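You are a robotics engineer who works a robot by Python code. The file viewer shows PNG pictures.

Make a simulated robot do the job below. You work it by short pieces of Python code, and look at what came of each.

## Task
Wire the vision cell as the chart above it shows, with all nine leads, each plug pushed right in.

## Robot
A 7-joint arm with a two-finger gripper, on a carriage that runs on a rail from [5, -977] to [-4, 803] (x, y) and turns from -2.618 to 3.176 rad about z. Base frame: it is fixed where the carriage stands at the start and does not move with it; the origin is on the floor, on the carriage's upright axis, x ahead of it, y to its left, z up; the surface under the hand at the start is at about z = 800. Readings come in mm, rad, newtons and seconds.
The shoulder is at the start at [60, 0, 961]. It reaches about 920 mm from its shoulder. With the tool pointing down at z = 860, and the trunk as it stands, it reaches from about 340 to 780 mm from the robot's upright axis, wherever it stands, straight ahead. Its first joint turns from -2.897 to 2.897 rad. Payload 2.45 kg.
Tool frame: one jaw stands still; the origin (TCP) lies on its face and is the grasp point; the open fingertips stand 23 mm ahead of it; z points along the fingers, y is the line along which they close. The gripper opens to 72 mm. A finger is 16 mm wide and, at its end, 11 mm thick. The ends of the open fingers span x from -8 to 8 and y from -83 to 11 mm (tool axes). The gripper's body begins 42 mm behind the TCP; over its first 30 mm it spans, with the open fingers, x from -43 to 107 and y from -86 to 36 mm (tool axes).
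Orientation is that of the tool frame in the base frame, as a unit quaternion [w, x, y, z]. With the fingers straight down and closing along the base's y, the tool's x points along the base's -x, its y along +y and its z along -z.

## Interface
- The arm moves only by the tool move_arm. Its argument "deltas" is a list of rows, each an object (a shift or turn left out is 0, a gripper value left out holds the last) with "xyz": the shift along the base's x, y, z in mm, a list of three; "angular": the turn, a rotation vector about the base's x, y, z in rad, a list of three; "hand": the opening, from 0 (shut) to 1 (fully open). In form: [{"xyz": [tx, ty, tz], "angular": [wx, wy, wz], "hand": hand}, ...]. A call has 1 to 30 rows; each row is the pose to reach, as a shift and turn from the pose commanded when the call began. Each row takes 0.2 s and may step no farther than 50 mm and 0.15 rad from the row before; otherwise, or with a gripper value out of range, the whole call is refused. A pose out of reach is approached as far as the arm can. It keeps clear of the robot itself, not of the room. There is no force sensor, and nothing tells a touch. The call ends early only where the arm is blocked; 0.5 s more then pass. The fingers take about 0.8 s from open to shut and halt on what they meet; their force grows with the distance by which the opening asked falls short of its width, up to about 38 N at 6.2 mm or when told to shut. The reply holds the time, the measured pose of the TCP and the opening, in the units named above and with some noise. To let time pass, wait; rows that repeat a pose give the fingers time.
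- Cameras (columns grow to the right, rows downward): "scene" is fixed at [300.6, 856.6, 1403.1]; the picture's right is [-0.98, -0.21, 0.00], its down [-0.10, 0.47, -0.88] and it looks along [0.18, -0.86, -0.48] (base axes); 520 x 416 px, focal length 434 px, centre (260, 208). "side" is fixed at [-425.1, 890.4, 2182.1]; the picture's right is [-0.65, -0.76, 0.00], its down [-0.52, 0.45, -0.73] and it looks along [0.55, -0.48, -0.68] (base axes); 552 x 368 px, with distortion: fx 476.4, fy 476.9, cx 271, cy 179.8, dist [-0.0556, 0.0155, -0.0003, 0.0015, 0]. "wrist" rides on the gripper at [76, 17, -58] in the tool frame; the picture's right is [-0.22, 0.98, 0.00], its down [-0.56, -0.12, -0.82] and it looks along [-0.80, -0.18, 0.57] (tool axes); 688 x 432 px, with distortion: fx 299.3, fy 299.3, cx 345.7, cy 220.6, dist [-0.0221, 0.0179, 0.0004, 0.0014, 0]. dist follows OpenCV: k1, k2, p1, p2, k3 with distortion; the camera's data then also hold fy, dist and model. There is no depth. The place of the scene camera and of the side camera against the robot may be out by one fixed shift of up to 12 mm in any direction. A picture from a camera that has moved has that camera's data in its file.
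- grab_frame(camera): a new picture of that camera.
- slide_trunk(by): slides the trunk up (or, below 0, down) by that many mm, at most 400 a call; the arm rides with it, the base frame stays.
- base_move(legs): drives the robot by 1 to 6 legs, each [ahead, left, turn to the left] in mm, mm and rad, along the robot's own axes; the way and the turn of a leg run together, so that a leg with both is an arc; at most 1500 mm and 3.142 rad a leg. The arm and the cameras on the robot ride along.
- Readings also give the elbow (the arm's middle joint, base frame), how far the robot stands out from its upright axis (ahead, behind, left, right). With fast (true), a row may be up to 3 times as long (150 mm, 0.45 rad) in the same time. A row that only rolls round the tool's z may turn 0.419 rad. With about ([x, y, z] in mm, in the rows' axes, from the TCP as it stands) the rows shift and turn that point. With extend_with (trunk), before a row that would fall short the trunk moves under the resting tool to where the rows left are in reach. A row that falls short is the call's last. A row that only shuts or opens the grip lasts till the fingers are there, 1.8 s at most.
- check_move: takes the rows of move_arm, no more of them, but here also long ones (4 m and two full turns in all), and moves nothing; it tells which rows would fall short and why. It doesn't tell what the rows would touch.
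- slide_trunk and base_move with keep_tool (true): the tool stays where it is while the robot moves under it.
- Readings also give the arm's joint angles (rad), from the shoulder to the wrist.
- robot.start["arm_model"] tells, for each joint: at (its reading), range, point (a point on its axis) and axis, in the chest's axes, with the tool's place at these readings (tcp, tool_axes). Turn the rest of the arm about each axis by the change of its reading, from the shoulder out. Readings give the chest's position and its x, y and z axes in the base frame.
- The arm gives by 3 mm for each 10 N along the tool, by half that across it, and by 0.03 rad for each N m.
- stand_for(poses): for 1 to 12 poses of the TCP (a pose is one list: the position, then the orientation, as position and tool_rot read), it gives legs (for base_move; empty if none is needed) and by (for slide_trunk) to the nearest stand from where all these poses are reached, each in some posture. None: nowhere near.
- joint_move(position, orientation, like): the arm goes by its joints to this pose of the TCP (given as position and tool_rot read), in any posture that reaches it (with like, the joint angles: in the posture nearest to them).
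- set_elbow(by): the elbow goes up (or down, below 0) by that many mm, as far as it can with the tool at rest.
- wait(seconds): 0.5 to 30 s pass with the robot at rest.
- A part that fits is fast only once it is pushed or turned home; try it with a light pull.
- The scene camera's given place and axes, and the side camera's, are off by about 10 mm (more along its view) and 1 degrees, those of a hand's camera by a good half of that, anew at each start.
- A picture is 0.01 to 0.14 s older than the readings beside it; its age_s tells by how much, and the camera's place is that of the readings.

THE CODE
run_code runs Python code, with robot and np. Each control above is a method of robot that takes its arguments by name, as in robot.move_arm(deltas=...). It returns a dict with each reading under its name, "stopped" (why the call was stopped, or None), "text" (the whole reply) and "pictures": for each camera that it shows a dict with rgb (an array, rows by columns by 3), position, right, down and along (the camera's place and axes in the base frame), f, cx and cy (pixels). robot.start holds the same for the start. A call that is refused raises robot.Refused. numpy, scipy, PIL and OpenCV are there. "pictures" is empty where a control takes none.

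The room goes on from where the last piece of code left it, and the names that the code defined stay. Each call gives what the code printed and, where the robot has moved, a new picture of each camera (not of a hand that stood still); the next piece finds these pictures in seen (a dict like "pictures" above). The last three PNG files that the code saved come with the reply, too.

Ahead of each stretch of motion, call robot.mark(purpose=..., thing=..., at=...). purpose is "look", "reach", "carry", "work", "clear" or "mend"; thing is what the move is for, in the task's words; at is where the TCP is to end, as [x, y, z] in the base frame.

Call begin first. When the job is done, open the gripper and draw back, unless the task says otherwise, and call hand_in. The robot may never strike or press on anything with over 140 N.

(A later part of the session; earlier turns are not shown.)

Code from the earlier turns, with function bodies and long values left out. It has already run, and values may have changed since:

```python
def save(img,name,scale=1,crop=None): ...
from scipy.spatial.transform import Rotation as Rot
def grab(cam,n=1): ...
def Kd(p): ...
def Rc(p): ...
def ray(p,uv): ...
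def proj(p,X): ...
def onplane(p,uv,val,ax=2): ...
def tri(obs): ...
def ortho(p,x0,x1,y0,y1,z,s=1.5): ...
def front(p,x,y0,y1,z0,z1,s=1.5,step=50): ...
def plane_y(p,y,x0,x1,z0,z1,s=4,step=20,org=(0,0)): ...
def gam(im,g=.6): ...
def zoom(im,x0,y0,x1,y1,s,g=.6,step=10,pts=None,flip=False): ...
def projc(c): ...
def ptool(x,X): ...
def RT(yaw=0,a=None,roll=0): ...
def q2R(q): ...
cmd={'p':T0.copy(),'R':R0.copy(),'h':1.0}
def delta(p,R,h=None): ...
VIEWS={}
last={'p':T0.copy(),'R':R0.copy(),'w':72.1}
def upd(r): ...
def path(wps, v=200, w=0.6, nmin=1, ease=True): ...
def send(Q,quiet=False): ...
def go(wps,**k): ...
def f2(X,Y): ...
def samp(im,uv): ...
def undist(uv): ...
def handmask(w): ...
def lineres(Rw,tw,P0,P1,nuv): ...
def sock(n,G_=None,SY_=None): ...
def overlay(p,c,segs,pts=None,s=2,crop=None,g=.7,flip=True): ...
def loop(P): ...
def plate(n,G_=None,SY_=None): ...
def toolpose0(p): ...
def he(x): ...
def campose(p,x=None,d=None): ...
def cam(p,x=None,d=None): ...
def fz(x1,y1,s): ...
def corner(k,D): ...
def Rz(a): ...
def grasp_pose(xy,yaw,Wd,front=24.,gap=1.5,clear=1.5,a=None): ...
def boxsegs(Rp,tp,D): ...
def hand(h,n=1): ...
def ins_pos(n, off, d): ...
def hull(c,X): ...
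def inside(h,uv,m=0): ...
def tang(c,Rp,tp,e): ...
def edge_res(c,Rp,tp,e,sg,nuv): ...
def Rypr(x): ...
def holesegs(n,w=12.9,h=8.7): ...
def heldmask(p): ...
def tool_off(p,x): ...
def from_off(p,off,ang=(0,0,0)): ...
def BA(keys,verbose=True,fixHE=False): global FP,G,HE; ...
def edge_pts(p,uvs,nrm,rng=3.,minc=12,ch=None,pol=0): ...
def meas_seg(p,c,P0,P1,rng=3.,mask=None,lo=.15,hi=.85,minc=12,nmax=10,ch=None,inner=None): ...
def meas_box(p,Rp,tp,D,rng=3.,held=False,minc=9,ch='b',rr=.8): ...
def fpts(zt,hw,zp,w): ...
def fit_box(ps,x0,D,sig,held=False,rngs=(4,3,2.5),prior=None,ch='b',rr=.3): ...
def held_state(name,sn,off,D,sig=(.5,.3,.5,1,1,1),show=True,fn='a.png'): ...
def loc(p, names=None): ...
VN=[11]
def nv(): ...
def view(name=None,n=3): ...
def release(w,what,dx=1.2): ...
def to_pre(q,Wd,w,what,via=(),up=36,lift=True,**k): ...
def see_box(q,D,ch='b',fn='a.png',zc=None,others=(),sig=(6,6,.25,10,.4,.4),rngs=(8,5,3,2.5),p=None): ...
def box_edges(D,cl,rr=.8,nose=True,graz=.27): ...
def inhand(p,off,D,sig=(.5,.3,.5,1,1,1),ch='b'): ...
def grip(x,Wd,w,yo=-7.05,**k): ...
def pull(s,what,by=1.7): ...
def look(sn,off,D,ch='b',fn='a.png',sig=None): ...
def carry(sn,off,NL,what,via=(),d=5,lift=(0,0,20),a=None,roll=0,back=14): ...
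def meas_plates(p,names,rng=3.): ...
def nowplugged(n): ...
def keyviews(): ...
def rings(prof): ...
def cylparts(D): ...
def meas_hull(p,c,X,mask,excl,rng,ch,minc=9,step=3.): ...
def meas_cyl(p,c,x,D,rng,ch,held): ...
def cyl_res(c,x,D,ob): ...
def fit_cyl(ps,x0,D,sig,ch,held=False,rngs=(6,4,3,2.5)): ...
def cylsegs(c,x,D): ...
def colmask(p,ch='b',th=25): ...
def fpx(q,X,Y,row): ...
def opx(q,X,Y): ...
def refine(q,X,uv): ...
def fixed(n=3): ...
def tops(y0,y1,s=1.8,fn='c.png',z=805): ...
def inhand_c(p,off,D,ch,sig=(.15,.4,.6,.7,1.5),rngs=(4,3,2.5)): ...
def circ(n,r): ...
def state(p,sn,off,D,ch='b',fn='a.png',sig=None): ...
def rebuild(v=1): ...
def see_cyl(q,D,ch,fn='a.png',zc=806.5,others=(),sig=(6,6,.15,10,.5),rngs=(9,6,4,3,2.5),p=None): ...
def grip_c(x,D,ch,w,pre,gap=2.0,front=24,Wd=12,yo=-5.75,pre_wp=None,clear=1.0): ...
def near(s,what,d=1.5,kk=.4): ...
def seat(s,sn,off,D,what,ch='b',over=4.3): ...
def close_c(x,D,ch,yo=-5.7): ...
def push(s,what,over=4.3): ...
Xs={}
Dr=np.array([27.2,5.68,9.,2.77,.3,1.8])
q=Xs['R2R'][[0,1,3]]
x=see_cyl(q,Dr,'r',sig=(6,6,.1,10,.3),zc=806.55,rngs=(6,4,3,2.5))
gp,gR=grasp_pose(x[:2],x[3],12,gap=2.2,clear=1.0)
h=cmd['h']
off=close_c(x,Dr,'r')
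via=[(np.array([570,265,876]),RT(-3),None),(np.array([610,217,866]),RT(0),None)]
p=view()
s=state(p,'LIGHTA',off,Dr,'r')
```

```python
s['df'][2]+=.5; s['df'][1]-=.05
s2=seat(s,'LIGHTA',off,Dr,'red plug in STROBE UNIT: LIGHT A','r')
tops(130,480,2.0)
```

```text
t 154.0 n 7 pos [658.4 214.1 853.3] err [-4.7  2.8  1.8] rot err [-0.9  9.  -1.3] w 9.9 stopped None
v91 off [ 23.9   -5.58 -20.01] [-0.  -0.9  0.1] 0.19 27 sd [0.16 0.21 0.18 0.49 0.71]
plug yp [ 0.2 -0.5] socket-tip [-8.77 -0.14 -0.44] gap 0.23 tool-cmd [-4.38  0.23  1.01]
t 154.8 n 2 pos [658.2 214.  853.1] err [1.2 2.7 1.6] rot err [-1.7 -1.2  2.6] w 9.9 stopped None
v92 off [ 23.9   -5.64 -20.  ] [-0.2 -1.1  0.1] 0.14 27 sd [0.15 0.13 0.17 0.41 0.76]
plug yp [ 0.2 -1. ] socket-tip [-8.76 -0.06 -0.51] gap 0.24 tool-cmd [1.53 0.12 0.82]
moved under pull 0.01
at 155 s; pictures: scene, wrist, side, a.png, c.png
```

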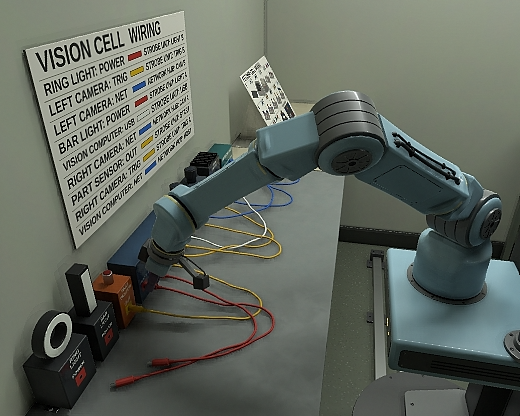

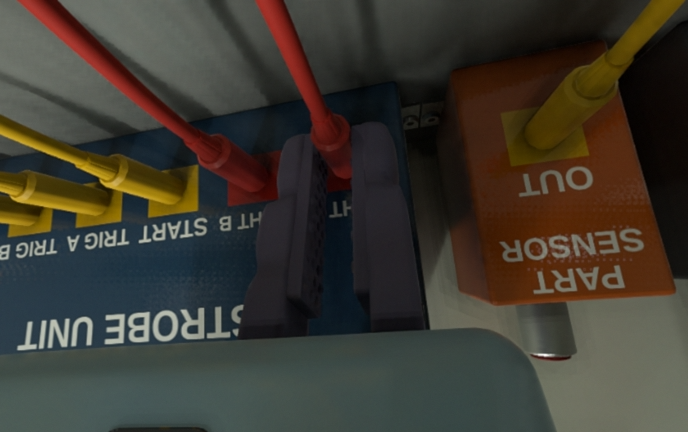

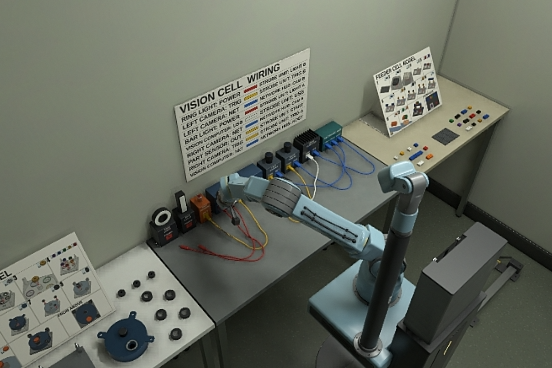

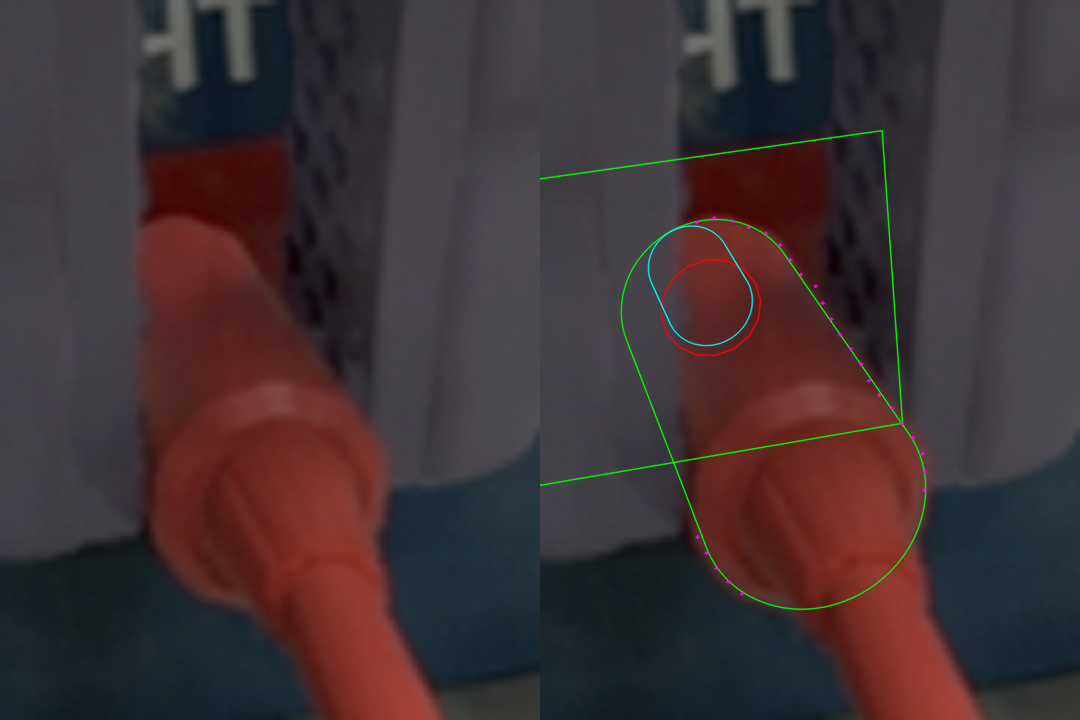

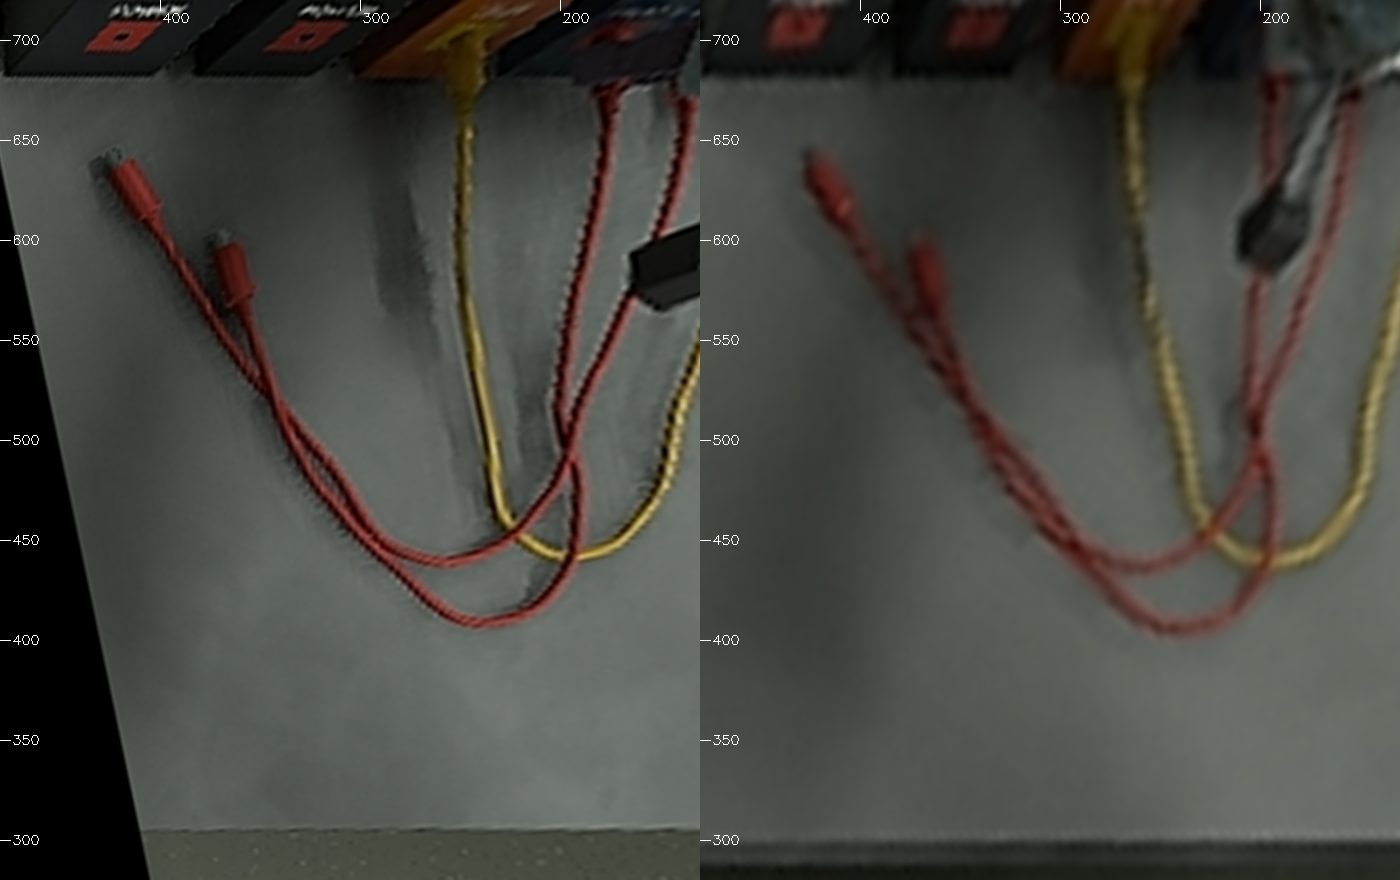

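```python
nowplugged('LIGHTA')
release(17,'red plug in STROBE UNIT: LIGHT A')
q=(595,367.5,15)
r=to_pre(q,12,17,'second red lead, left plug (BAR LIGHT: POWER)',via=[(np.array([600,290,880]),RT(7),None)])
x=see_cyl(q,Dr,'r',sig=(6,6,.15,10,.5),zc=806.55,rngs=(9,6,4,3,2.5))
p=VIEWS['v%d'%VN[0]]; c=cam(p); save(ortho(c,530,680,310,460,802.5,5),'c.png'); print(last['r']['elbow'])
```

```text
t 157.5 n 8 pos [556.  364.4 859.9] err [ 0.8 -0.2  1.2] rot err [-5.1 -5.4 -4.3] w 17.3 stopped None
v93 plug [593.77 368.28 806.61  15.89   3.64   0.  ] sd [0.39 0.17 0.18 0.45 0.97] fit 0.29 50 d [-0.3 -0.1  1.2  1.1 -0.5  0.8]
[217.2, 285.1, 1203.1]
at 158 s; pictures: scene, wrist, side, a.png, c.png
```

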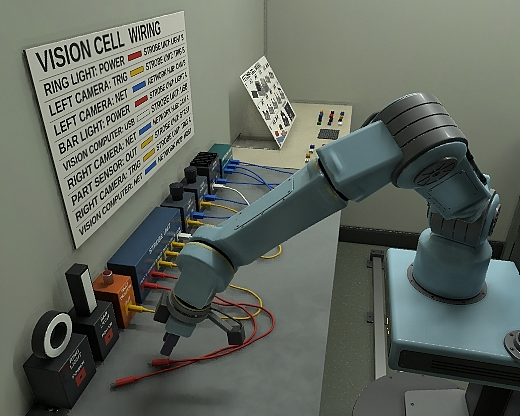

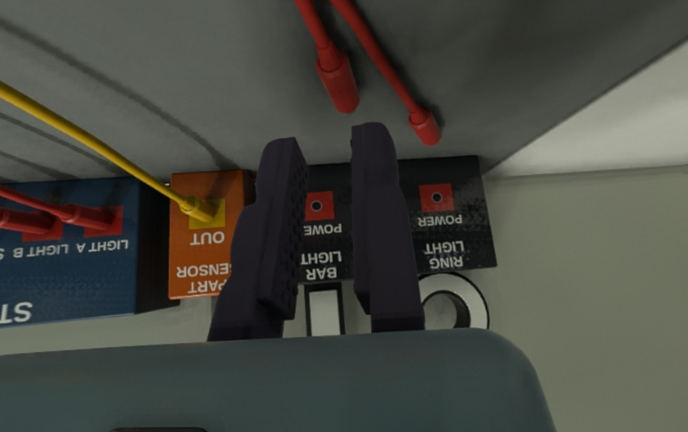

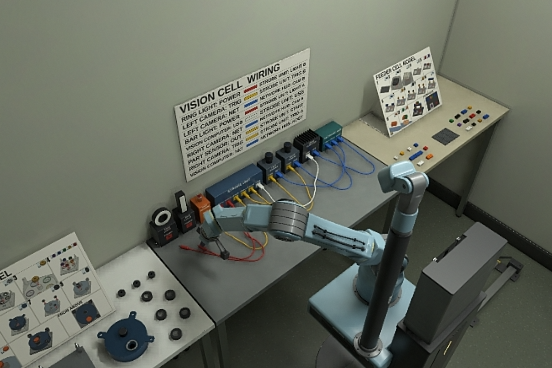

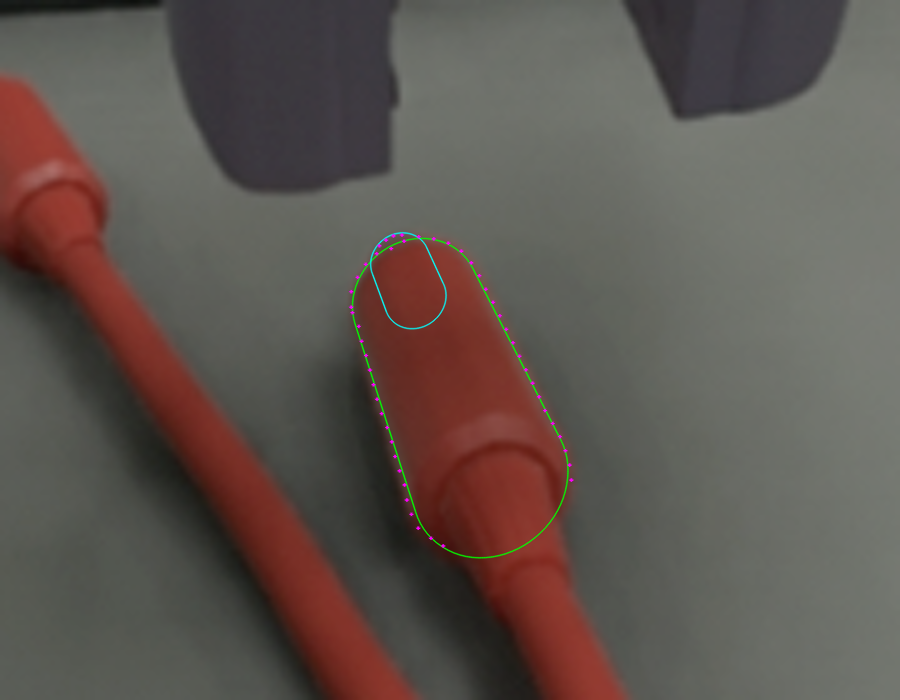

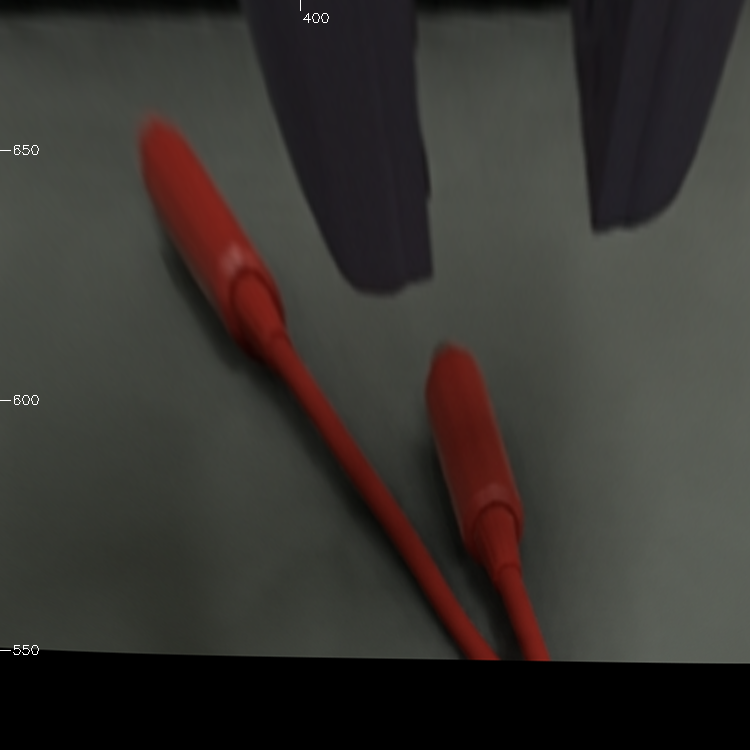

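```python
p93=VIEWS['v93']; rebuild()
x=fit_cyl([p93],[593.8,368.3,806.5,15.9,3.6],Dr,(3,3,.15,5,3),'r',rngs=(3,2.5,2.5))[0]; print(x.round(2))
gp,gR=grasp_pose(x[:2],x[3],12,gap=2.0,clear=.8); h=cmd['h']; ex=Rz(x[3])@[1,0,0.]; ez=np.array([0,0,1.])
r=go([(gp+ex*14+ez*20,gR,h),(gp+ex*24+ez*3,gR,h),(gp+ex*14,gR,h),(gp,gR,h)],v=80)
p=view(); loc(p); c=cam(p)
save(overlay(p,c,cylsegs(c,x,Dr),s=5,crop=(250,40,470,220)),'a.png')
```

```text
HE [-0.0014  0.0055 -0.0039 -9.908  -6.1463  3.1572] FP [-30.97   7.46  22.75  73.03]
{'x0': (683.8873, 0.0984), 'sl': (-0.0054, 0.0003), 'z0': (831.8604, 0.0759), 'S': (23.9903, 0.021), 'Sz': (20.028, 0.0212), 'zs': (0.0002, 0.0002), 'br': (-0.2791, 0.0213), 'by': (-0.0812, 0.0181), 'bw': (-0.0709, 0.0209), 'bb': (-0.0845, 0.0182)}
{'RING': 438.6, 'BAR': 350.74, 'SENS': 274.85, 'LIGHTA': 206.04, 'LIGHTB': 168.09, 'START': 130.16, 'TRIGA': 92.19, 'TRIGB': 54.23, 'SUSB': 16.21, 'LTRIG': -48.85, 'LNET': -86.85, 'RTRIG': -150.91, 'RNET': -188.95, 'PCUSB': -262.06, 'PCNET': -300.11, 'CAMA': -376.23, 'CAMB': -414.33, 'HOST': -452.34}
v93 118 med 0.09 d [ 0.1  -0.99  0.32  0.93 -0.18  0.7 ]
[593.61 368.55 806.53  15.63   3.45   0.  ]
t 159.3 n 7 pos [568.3 370.8 824.8] err [-0.   1.  -0.5] rot err [-0.5 -3.3  0.2] w 17.3 stopped None
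at 160 s; pictures: scene, wrist, side, a.png
```

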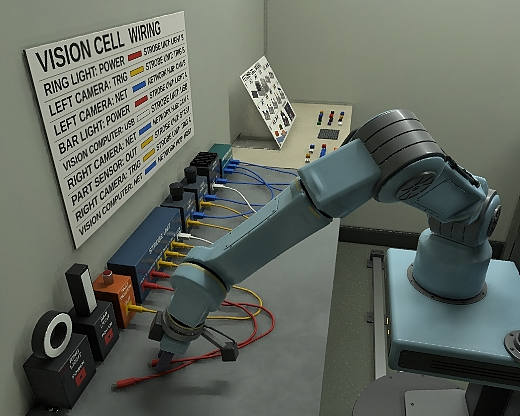

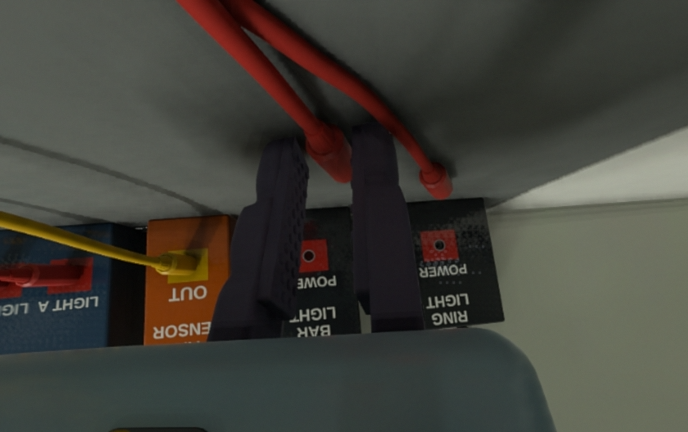

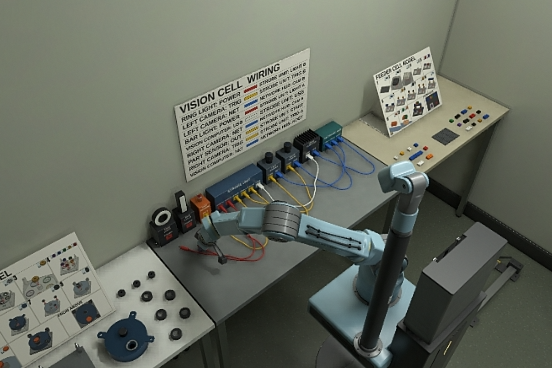

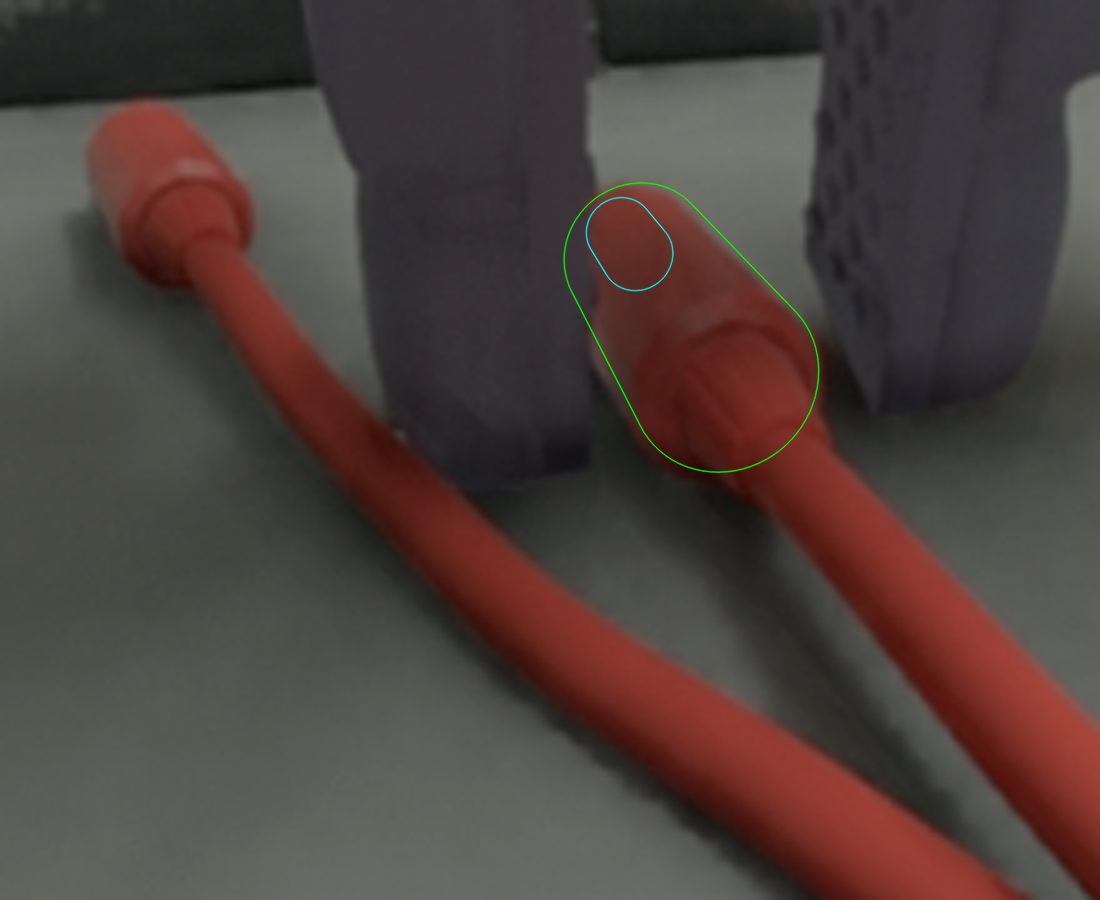

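```python
PITCH=[0.]
def inhand_c(p,off,D,ch,sig=(.15,.4,.6,.7,1.5),rngs=(4,3,2.5)):
    x,O,sd,m,n=fit_cyl([p],from_off(p,off,(0,PITCH[0],0)),D,sig,ch,True,rngs); o=tool_off(p,x); print(p.get('name'),'off',o[0].round(2),o[1].round(1),round(m,2),n,'sd',sd.round(2)); return x,O,o
PITCH[0]=2.5
off=close_c(x,Dr,'r')
pc=VIEWS['v%d'%VN[0]]; xx,O,o=inhand_c(pc,off,Dr,'r',(.15,.4,.6,.7,3)); PITCH[0]=o[1][1]
da=float(np.clip(o[1][1]+.3,0,5)); offr=Rot.from_euler('y',-da,degrees=True).as_matrix()@off; print(da,offr)
r=carry('BAR',offr,9,'second red lead, left plug to BAR LIGHT: POWER',lift=(6,0,16),back=14,a=25+da)
p=view(); heldmask(p); loc(p)
s=state(p,'BAR',off,Dr,'r')
```

```text
t 160.3 n 1 pos [568.3 370.8 824.8] err [-0.   1.  -0.5] rot err [-0.5 -3.3  0.2] w 10.3 stopped None
dead reckoning [ 24.32  -7.15 -18.56]
v95 off [ 24.28  -5.81 -18.19] [-0.5  1.   0.2] 0.3 25 sd [0.15 0.27 0.16 0.67 0.72]
v95 off [ 24.28  -5.79 -18.16] [-0.4  0.8  0.2] 0.2 25 sd [0.15 0.25 0.16 0.62 0.74]
1.0600046863829176 [ 24.65515975  -5.7        -17.73438402]
t 161.9 n 6 pos [641.4 358.3 849.7] err [-1.9  1.9  0. ] rot err [ 0.2 -3.1  3. ] w 10.3 stopped None
v96 off [ 24.3   -5.91 -18.39] [-0.5  0.5 -0. ] 0.23 24 sd [0.15 0.17 0.18 0.48 0.74]
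plug yp [ 0.1 -0.6] socket-tip [ 5.01 -0.25 -0.65] gap 14.01 tool-cmd [-0.06  0.19  0.74]
at 162 s; pictures: scene, wrist, side, a.png
```

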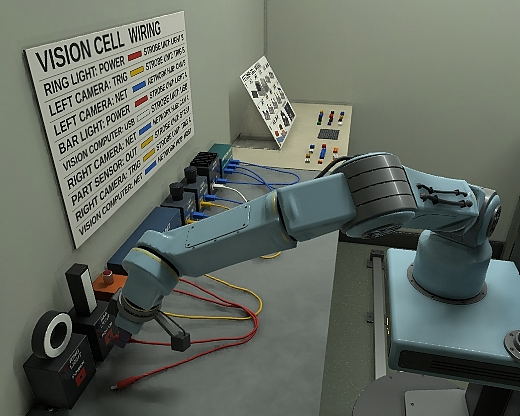

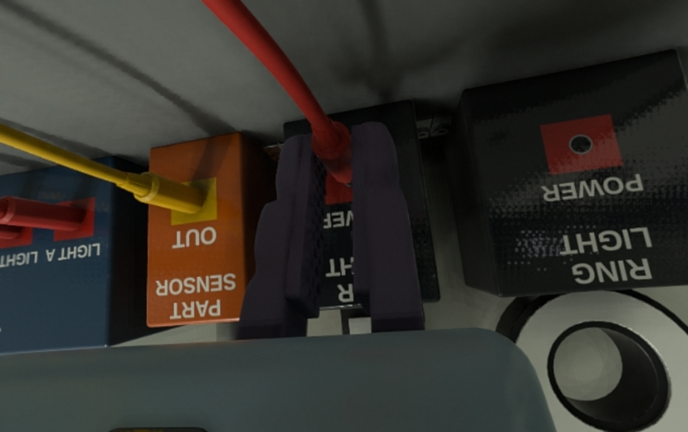

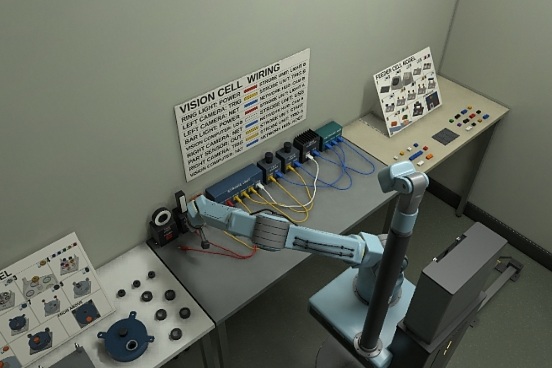

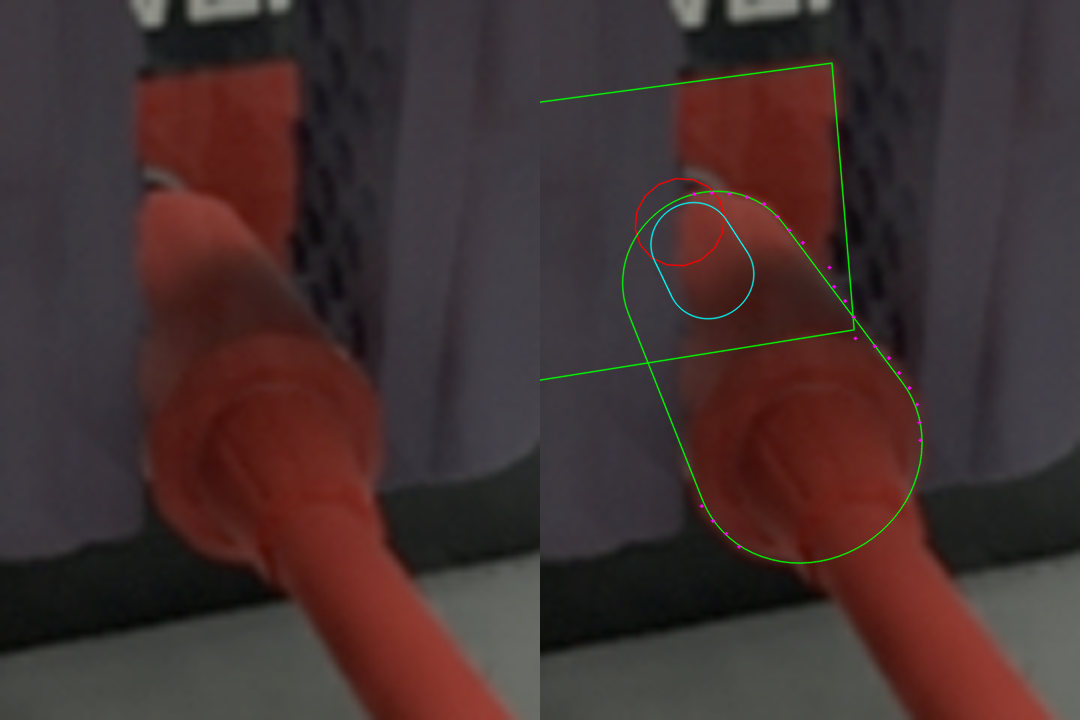

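```python
s['df'][2]+=.4; s['df'][1]-=.1
s2=seat(s,'BAR',off,Dr,'red plug in BAR LIGHT: POWER','r'); tops(130,480,2.0)
```

```text
t 163.8 n 7 pos [656.1 357.8 850.5] err [-5.5  1.5  0.9] rot err [-0.9  9.  -1.3] w 10.3 stopped None
v97 off [ 24.29  -5.73 -18.36] [-0.1  1.   0.1] 0.24 24 sd [0.16 0.22 0.17 0.51 0.67]
plug yp [0.3 0.4] socket-tip [-8.48 -0.2  -0.42] gap 0.52 tool-cmd [-4.63  0.13  0.88]
t 164.5 n 2 pos [655.9 357.6 850.2] err [0.6 1.3 0.6] rot err [ 1.7 -3.1  5.4] w 10.3 stopped None
v98 off [ 24.3   -5.82 -18.37] [-0.4  0.5 -0.1] 0.25 23 sd [0.15 0.18 0.2  0.47 0.71]
plug yp [ 0.3 -0.6] socket-tip [-8.45  0.01 -0.54] gap 0.55 tool-cmd [ 1.47 -0.13  0.63]
moved under pull 0.03
at 165 s; pictures: scene, wrist, side, a.png, c.png
```

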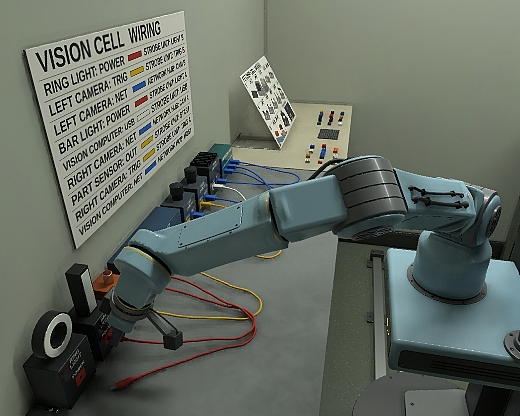

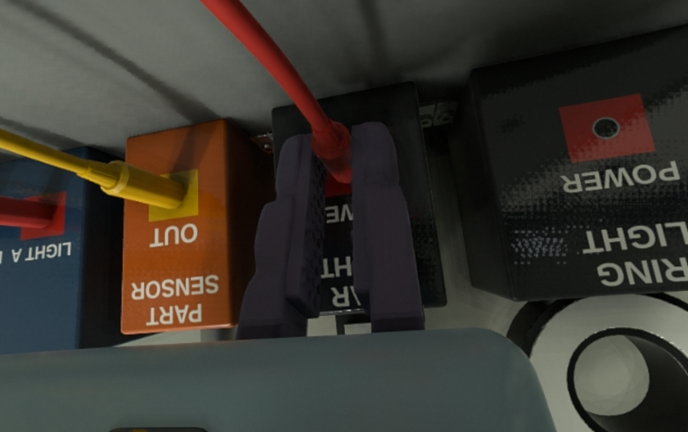

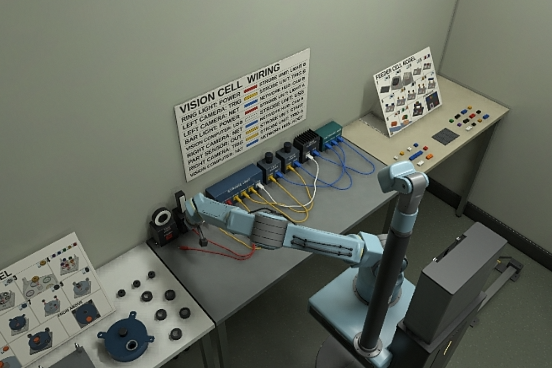

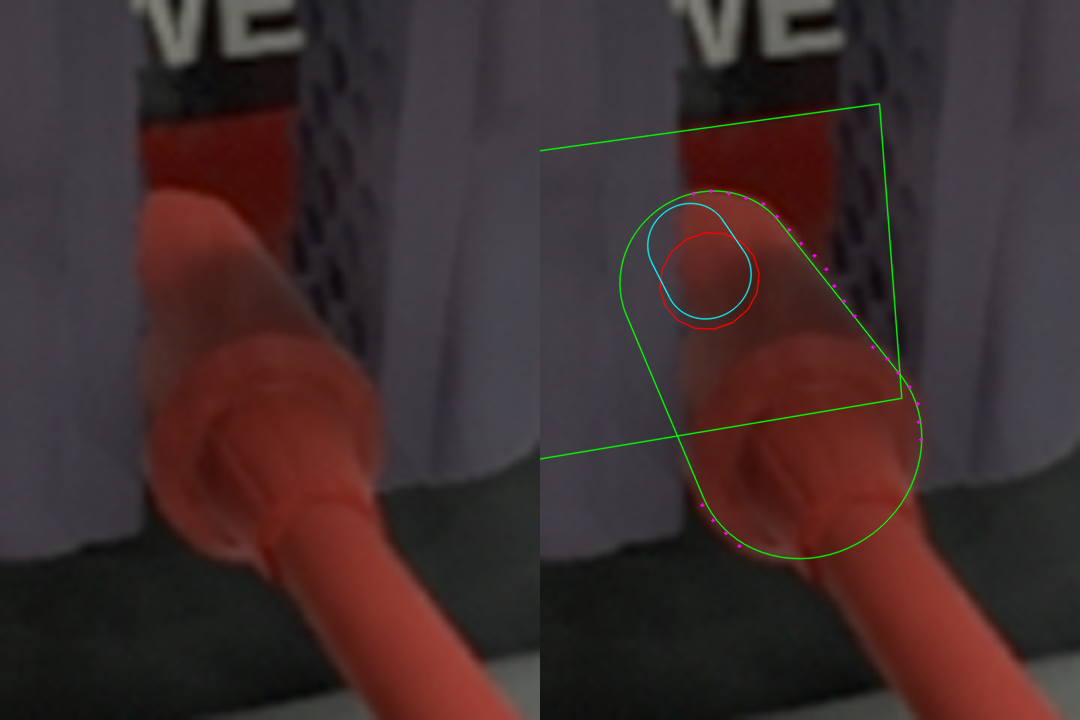

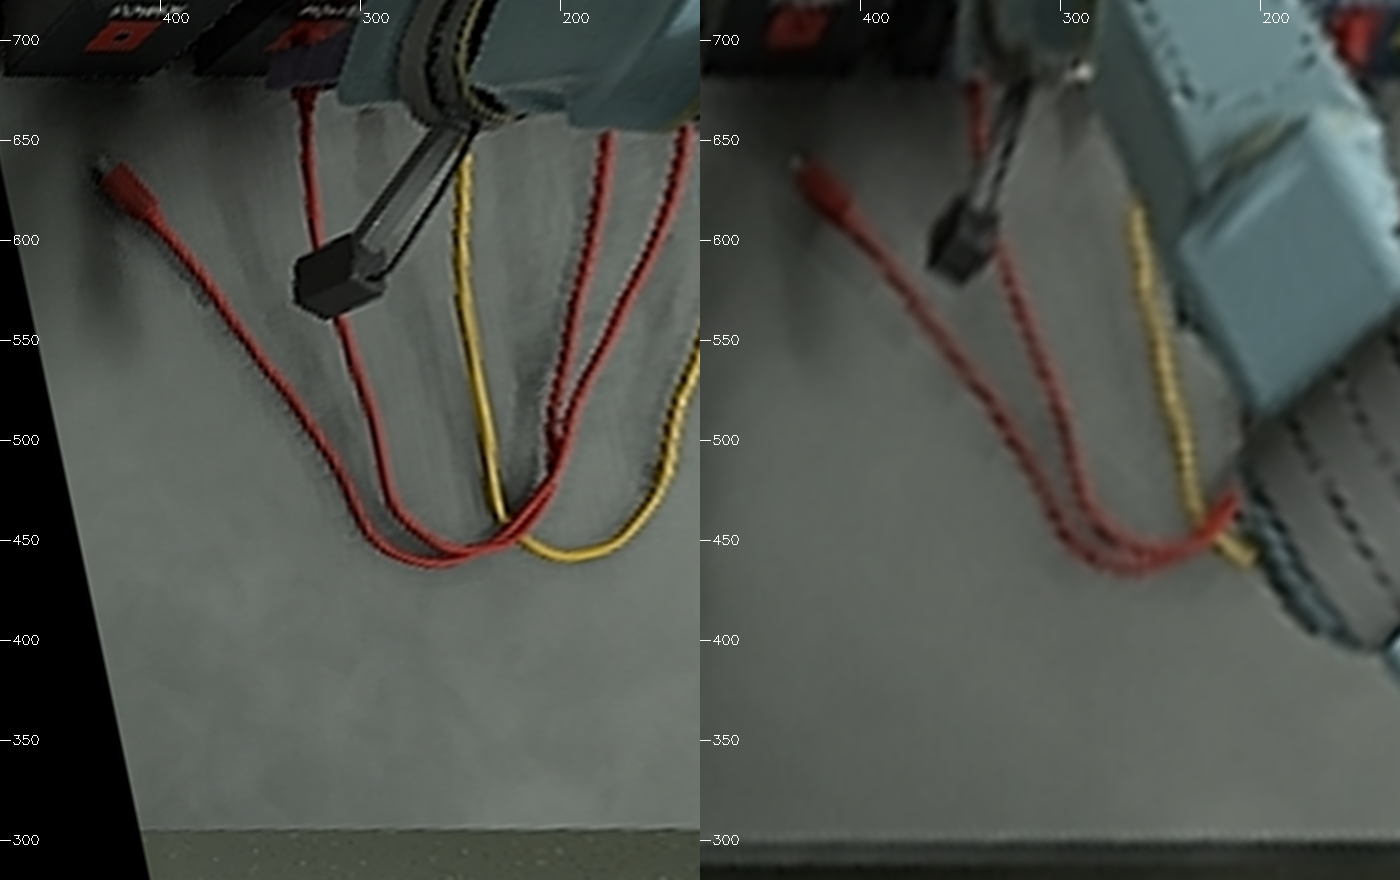

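```python
print('q',q,'x',x,'Dr',Dr,'off',off, 'cmd',cmd['p'],cmd['h'])
print(sock('RING'),sock('BAR'))
```

```text
q (595, 367.5, 15) x [593.61162869 368.55330885 806.53005664  15.6336416    3.44842805   0.        ] Dr [27.2   5.68  9.    2.77  0.3   1.8 ] off [ 24.32286297  -5.7        -18.18745766] cmd [655.26034797 356.32234828 849.63933951] 0.0
[681.53065119 438.59514572 831.95088873] [682.00268584 350.74318914 831.93275516]
at 165 s; pictures: none, as the robot has not moved
```

```python
nowplugged('BAR'); PITCH[0]=0; release(17,'red plug in BAR LIGHT: POWER')
q=(635,425,33)
r=to_pre(q,12,20,'first red lead, left plug (RING LIGHT: POWER)',via=[(np.array([620,385,878]),RT(15),None)],gap=3.0)
x=see_cyl((635,425,40),Dr,'r',sig=(6,6,.15,10,.5),zc=806.55)
```

```text
t 167.4 n 8 pos [596.6 412.5 858.9] err [-0.6  1.3  0.2] rot err [-3.2 -2.   2.6] w 19.5 stopped None
v99 plug [632.07 425.85 806.53  41.62  -0.08   0.  ] sd [0.32 0.22 0.16 0.43 0.52] fit 0.29 46 d [-2.6  0.4 -0.4 -0.2 -1.1  0.2]
at 167 s; pictures: scene, wrist, side, a.png
```

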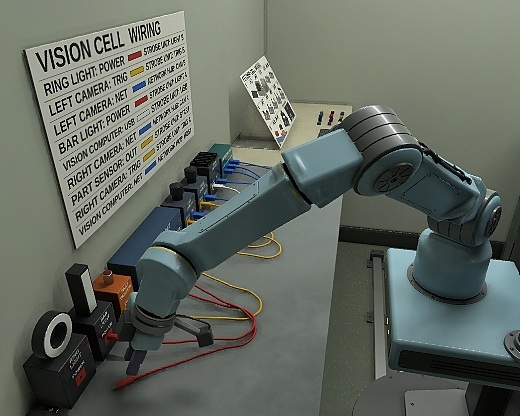

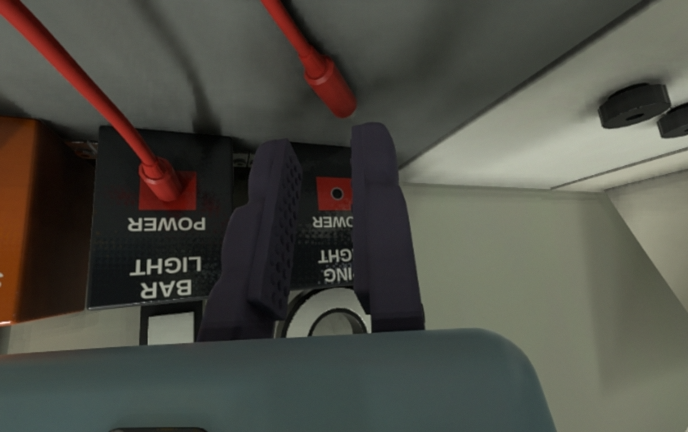

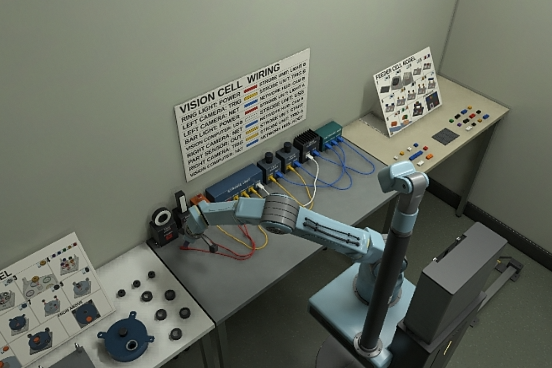

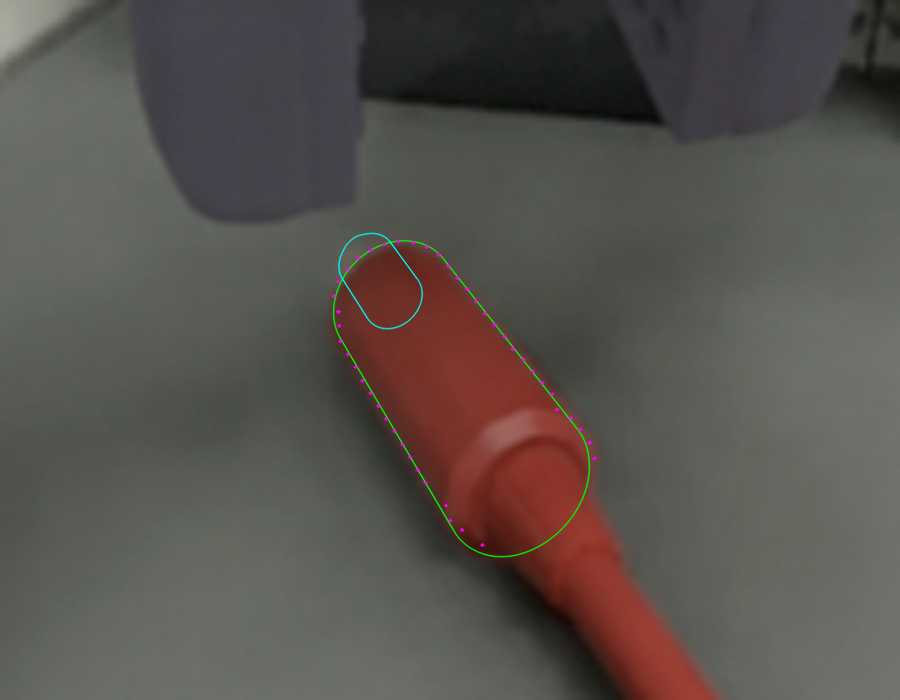

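```python
yw=37.
cxy=x[:2]-15*np.array([np.cos(np.radians(x[3])),np.sin(np.radians(x[3]))])
fe=cxy+15*np.array([np.cos(np.radians(yw)),np.sin(np.radians(yw))])
gp,gR=grasp_pose(fe,yw,12,gap=3.0,clear=1.0); h=cmd['h']; print(gp, 'corner', gp+gR@[-43,-86,-42])
go([(gp-gR[:,2]*12,gR,h),(gp,gR,h)],v=90)
xe=x.copy(); xe[:2]=fe; xe[3]=yw
off=close_c(xe,Dr,'r'); print('off',off)
```

```text
[608.24743494 417.65835392 825.5260252 ] corner [676.951585   361.74697786 881.76353751]
t 168.5 n 4 pos [606.7 420.  824.9] err [-1.5  2.3 -0.6] rot err [ 2.9 -0.9  1.4] w 19.5 stopped None
t 169.3 n 1 pos [606.8 419.7 825.2] err [-1.4  2.  -0.3] rot err [ 5.4 -2.2  1.6] w 10.2 stopped None
dead reckoning [ 24.82  -9.41 -19.35]
v100 off [ 24.82  -5.72 -19.33] [-0.  -0.  -0.1] 0.24 25 sd [0.15 0.24 0.15 0.5  0.81]
off [ 24.82249059  -5.7        -19.33181298]
at 169 s; pictures: scene, wrist, side
```

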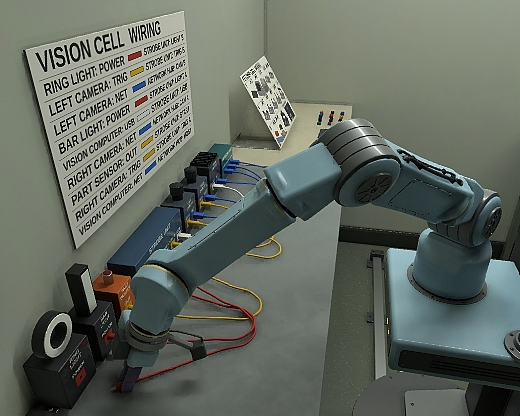

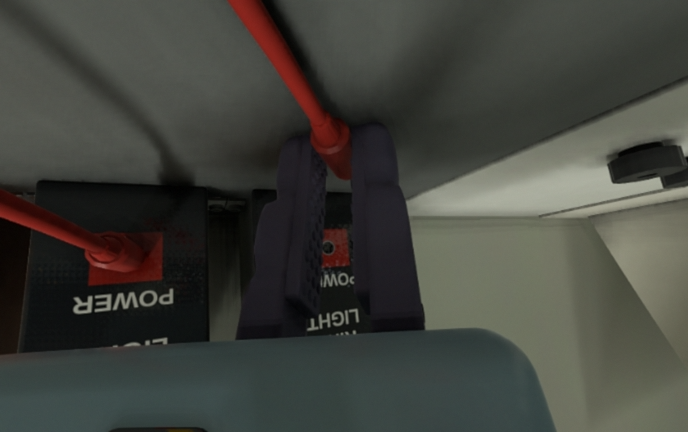

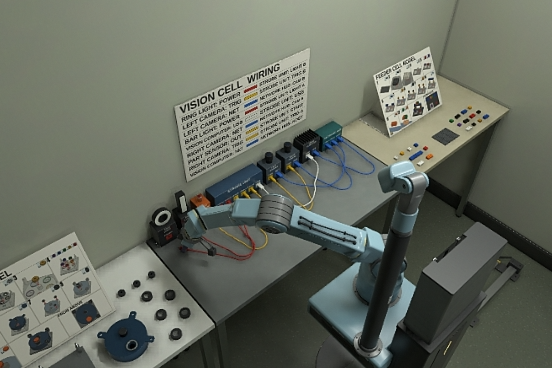

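```python
r=carry('RING',off,9,'first red lead, left plug to RING LIGHT: POWER',lift=(-2,0,16),back=10)
p=view(); heldmask(p); loc(p); s=state(p,'RING',off,Dr,'r')
```

```text
t 171.5 n 9 pos [643.5 445.5 850.6] err [ 0.8  1.2 -0.7] rot err [-0.9  3.1 -1.3] w 10.2 stopped None
v101 off [ 24.77  -5.66 -19.71] [ 0.6 -0.4 -0.1] 0.22 26 sd [0.18 0.22 0.18 0.6  0.82]
plug yp [ 0.9 -0.3] socket-tip [ 4.75 -0.26  0.5 ] gap 13.75 tool-cmd [ 0.33 -0.07 -0.08]
at 172 s; pictures: scene, wrist, side, a.png
```

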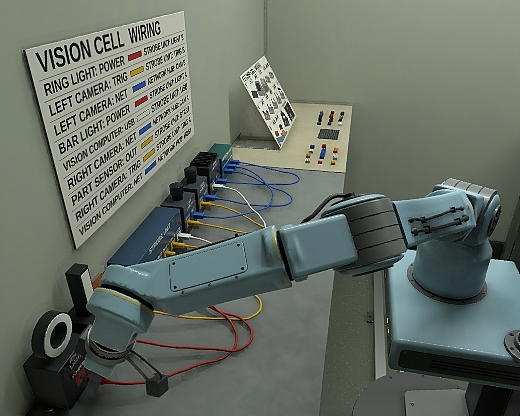

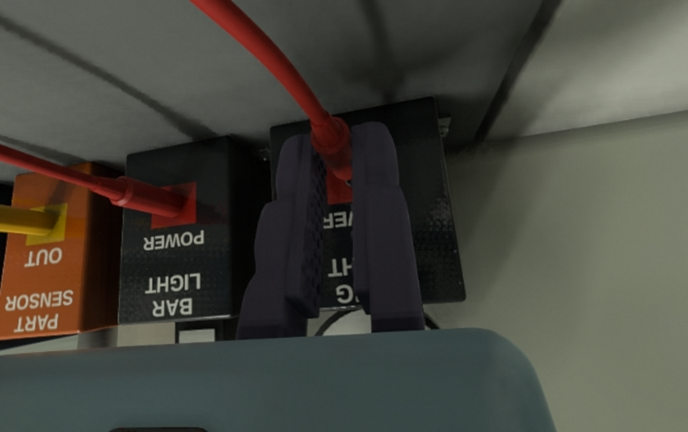

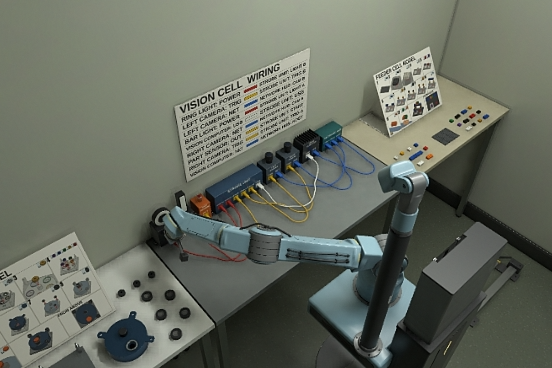

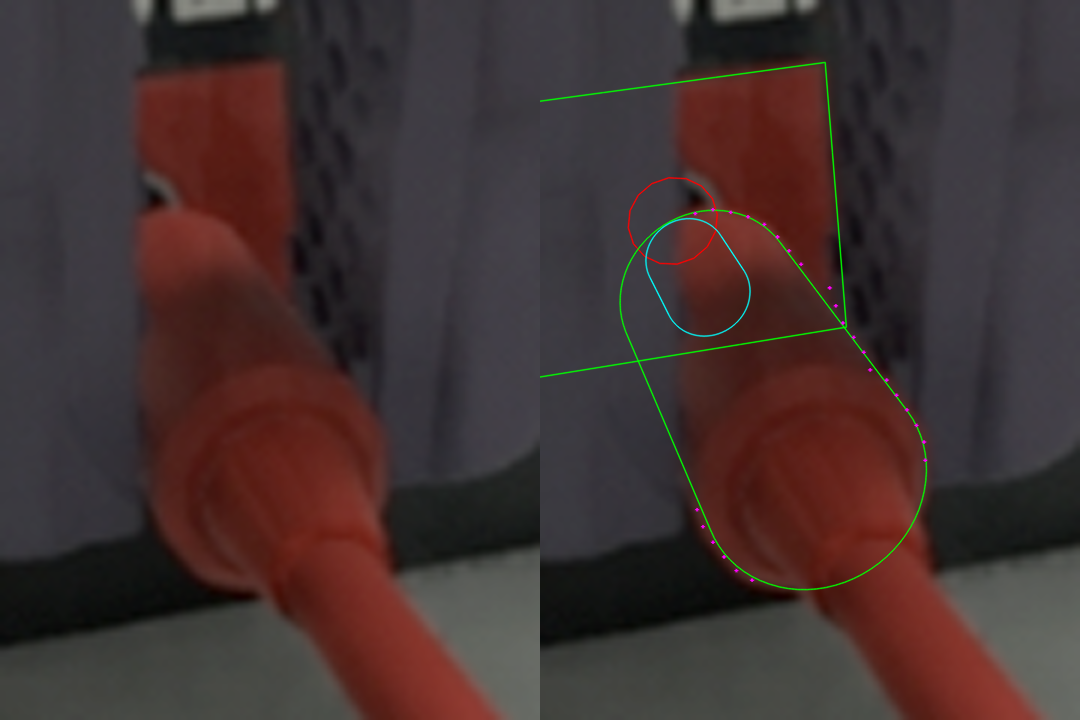

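```python
s['df'][2]+=.4; s['df'][1]-=.1
s2=seat(s,'RING',off,Dr,'red plug in RING LIGHT: POWER','r')
```

```text
t 173.4 n 7 pos [657.2 445.3 852.2] err [-3.9  1.3  0. ] rot err [-0.  13.3 -5.2] w 10.2 stopped None
v102 off [ 24.78  -5.67 -19.7 ] [ 0.5 -0.5 -0.1] 0.22 28 sd [0.18 0.24 0.18 0.6  0.69]
plug yp [0.6 0.1] socket-tip [-8.24 -0.92 -0.67] gap 0.76 tool-cmd [-4.88  1.03  0.48]
t 173.9 n 2 pos [656.9 445.1 851.9] err [ 2.4  1.1 -0.3] rot err [-1.3  0.7  0.6] w 10.2 stopped None
v103 off [ 24.79  -5.95 -19.71] [-0.3 -0.8 -0.1] 0.19 27 sd [0.17 0.15 0.19 0.42 0.68]
plug yp [ 0.1 -0.7] socket-tip [-8.18 -0.47 -0.68] gap 0.82 tool-cmd [1.4  0.82 0.12]
moved under pull 0.05
at 174 s; pictures: scene, wrist, side, a.png
```

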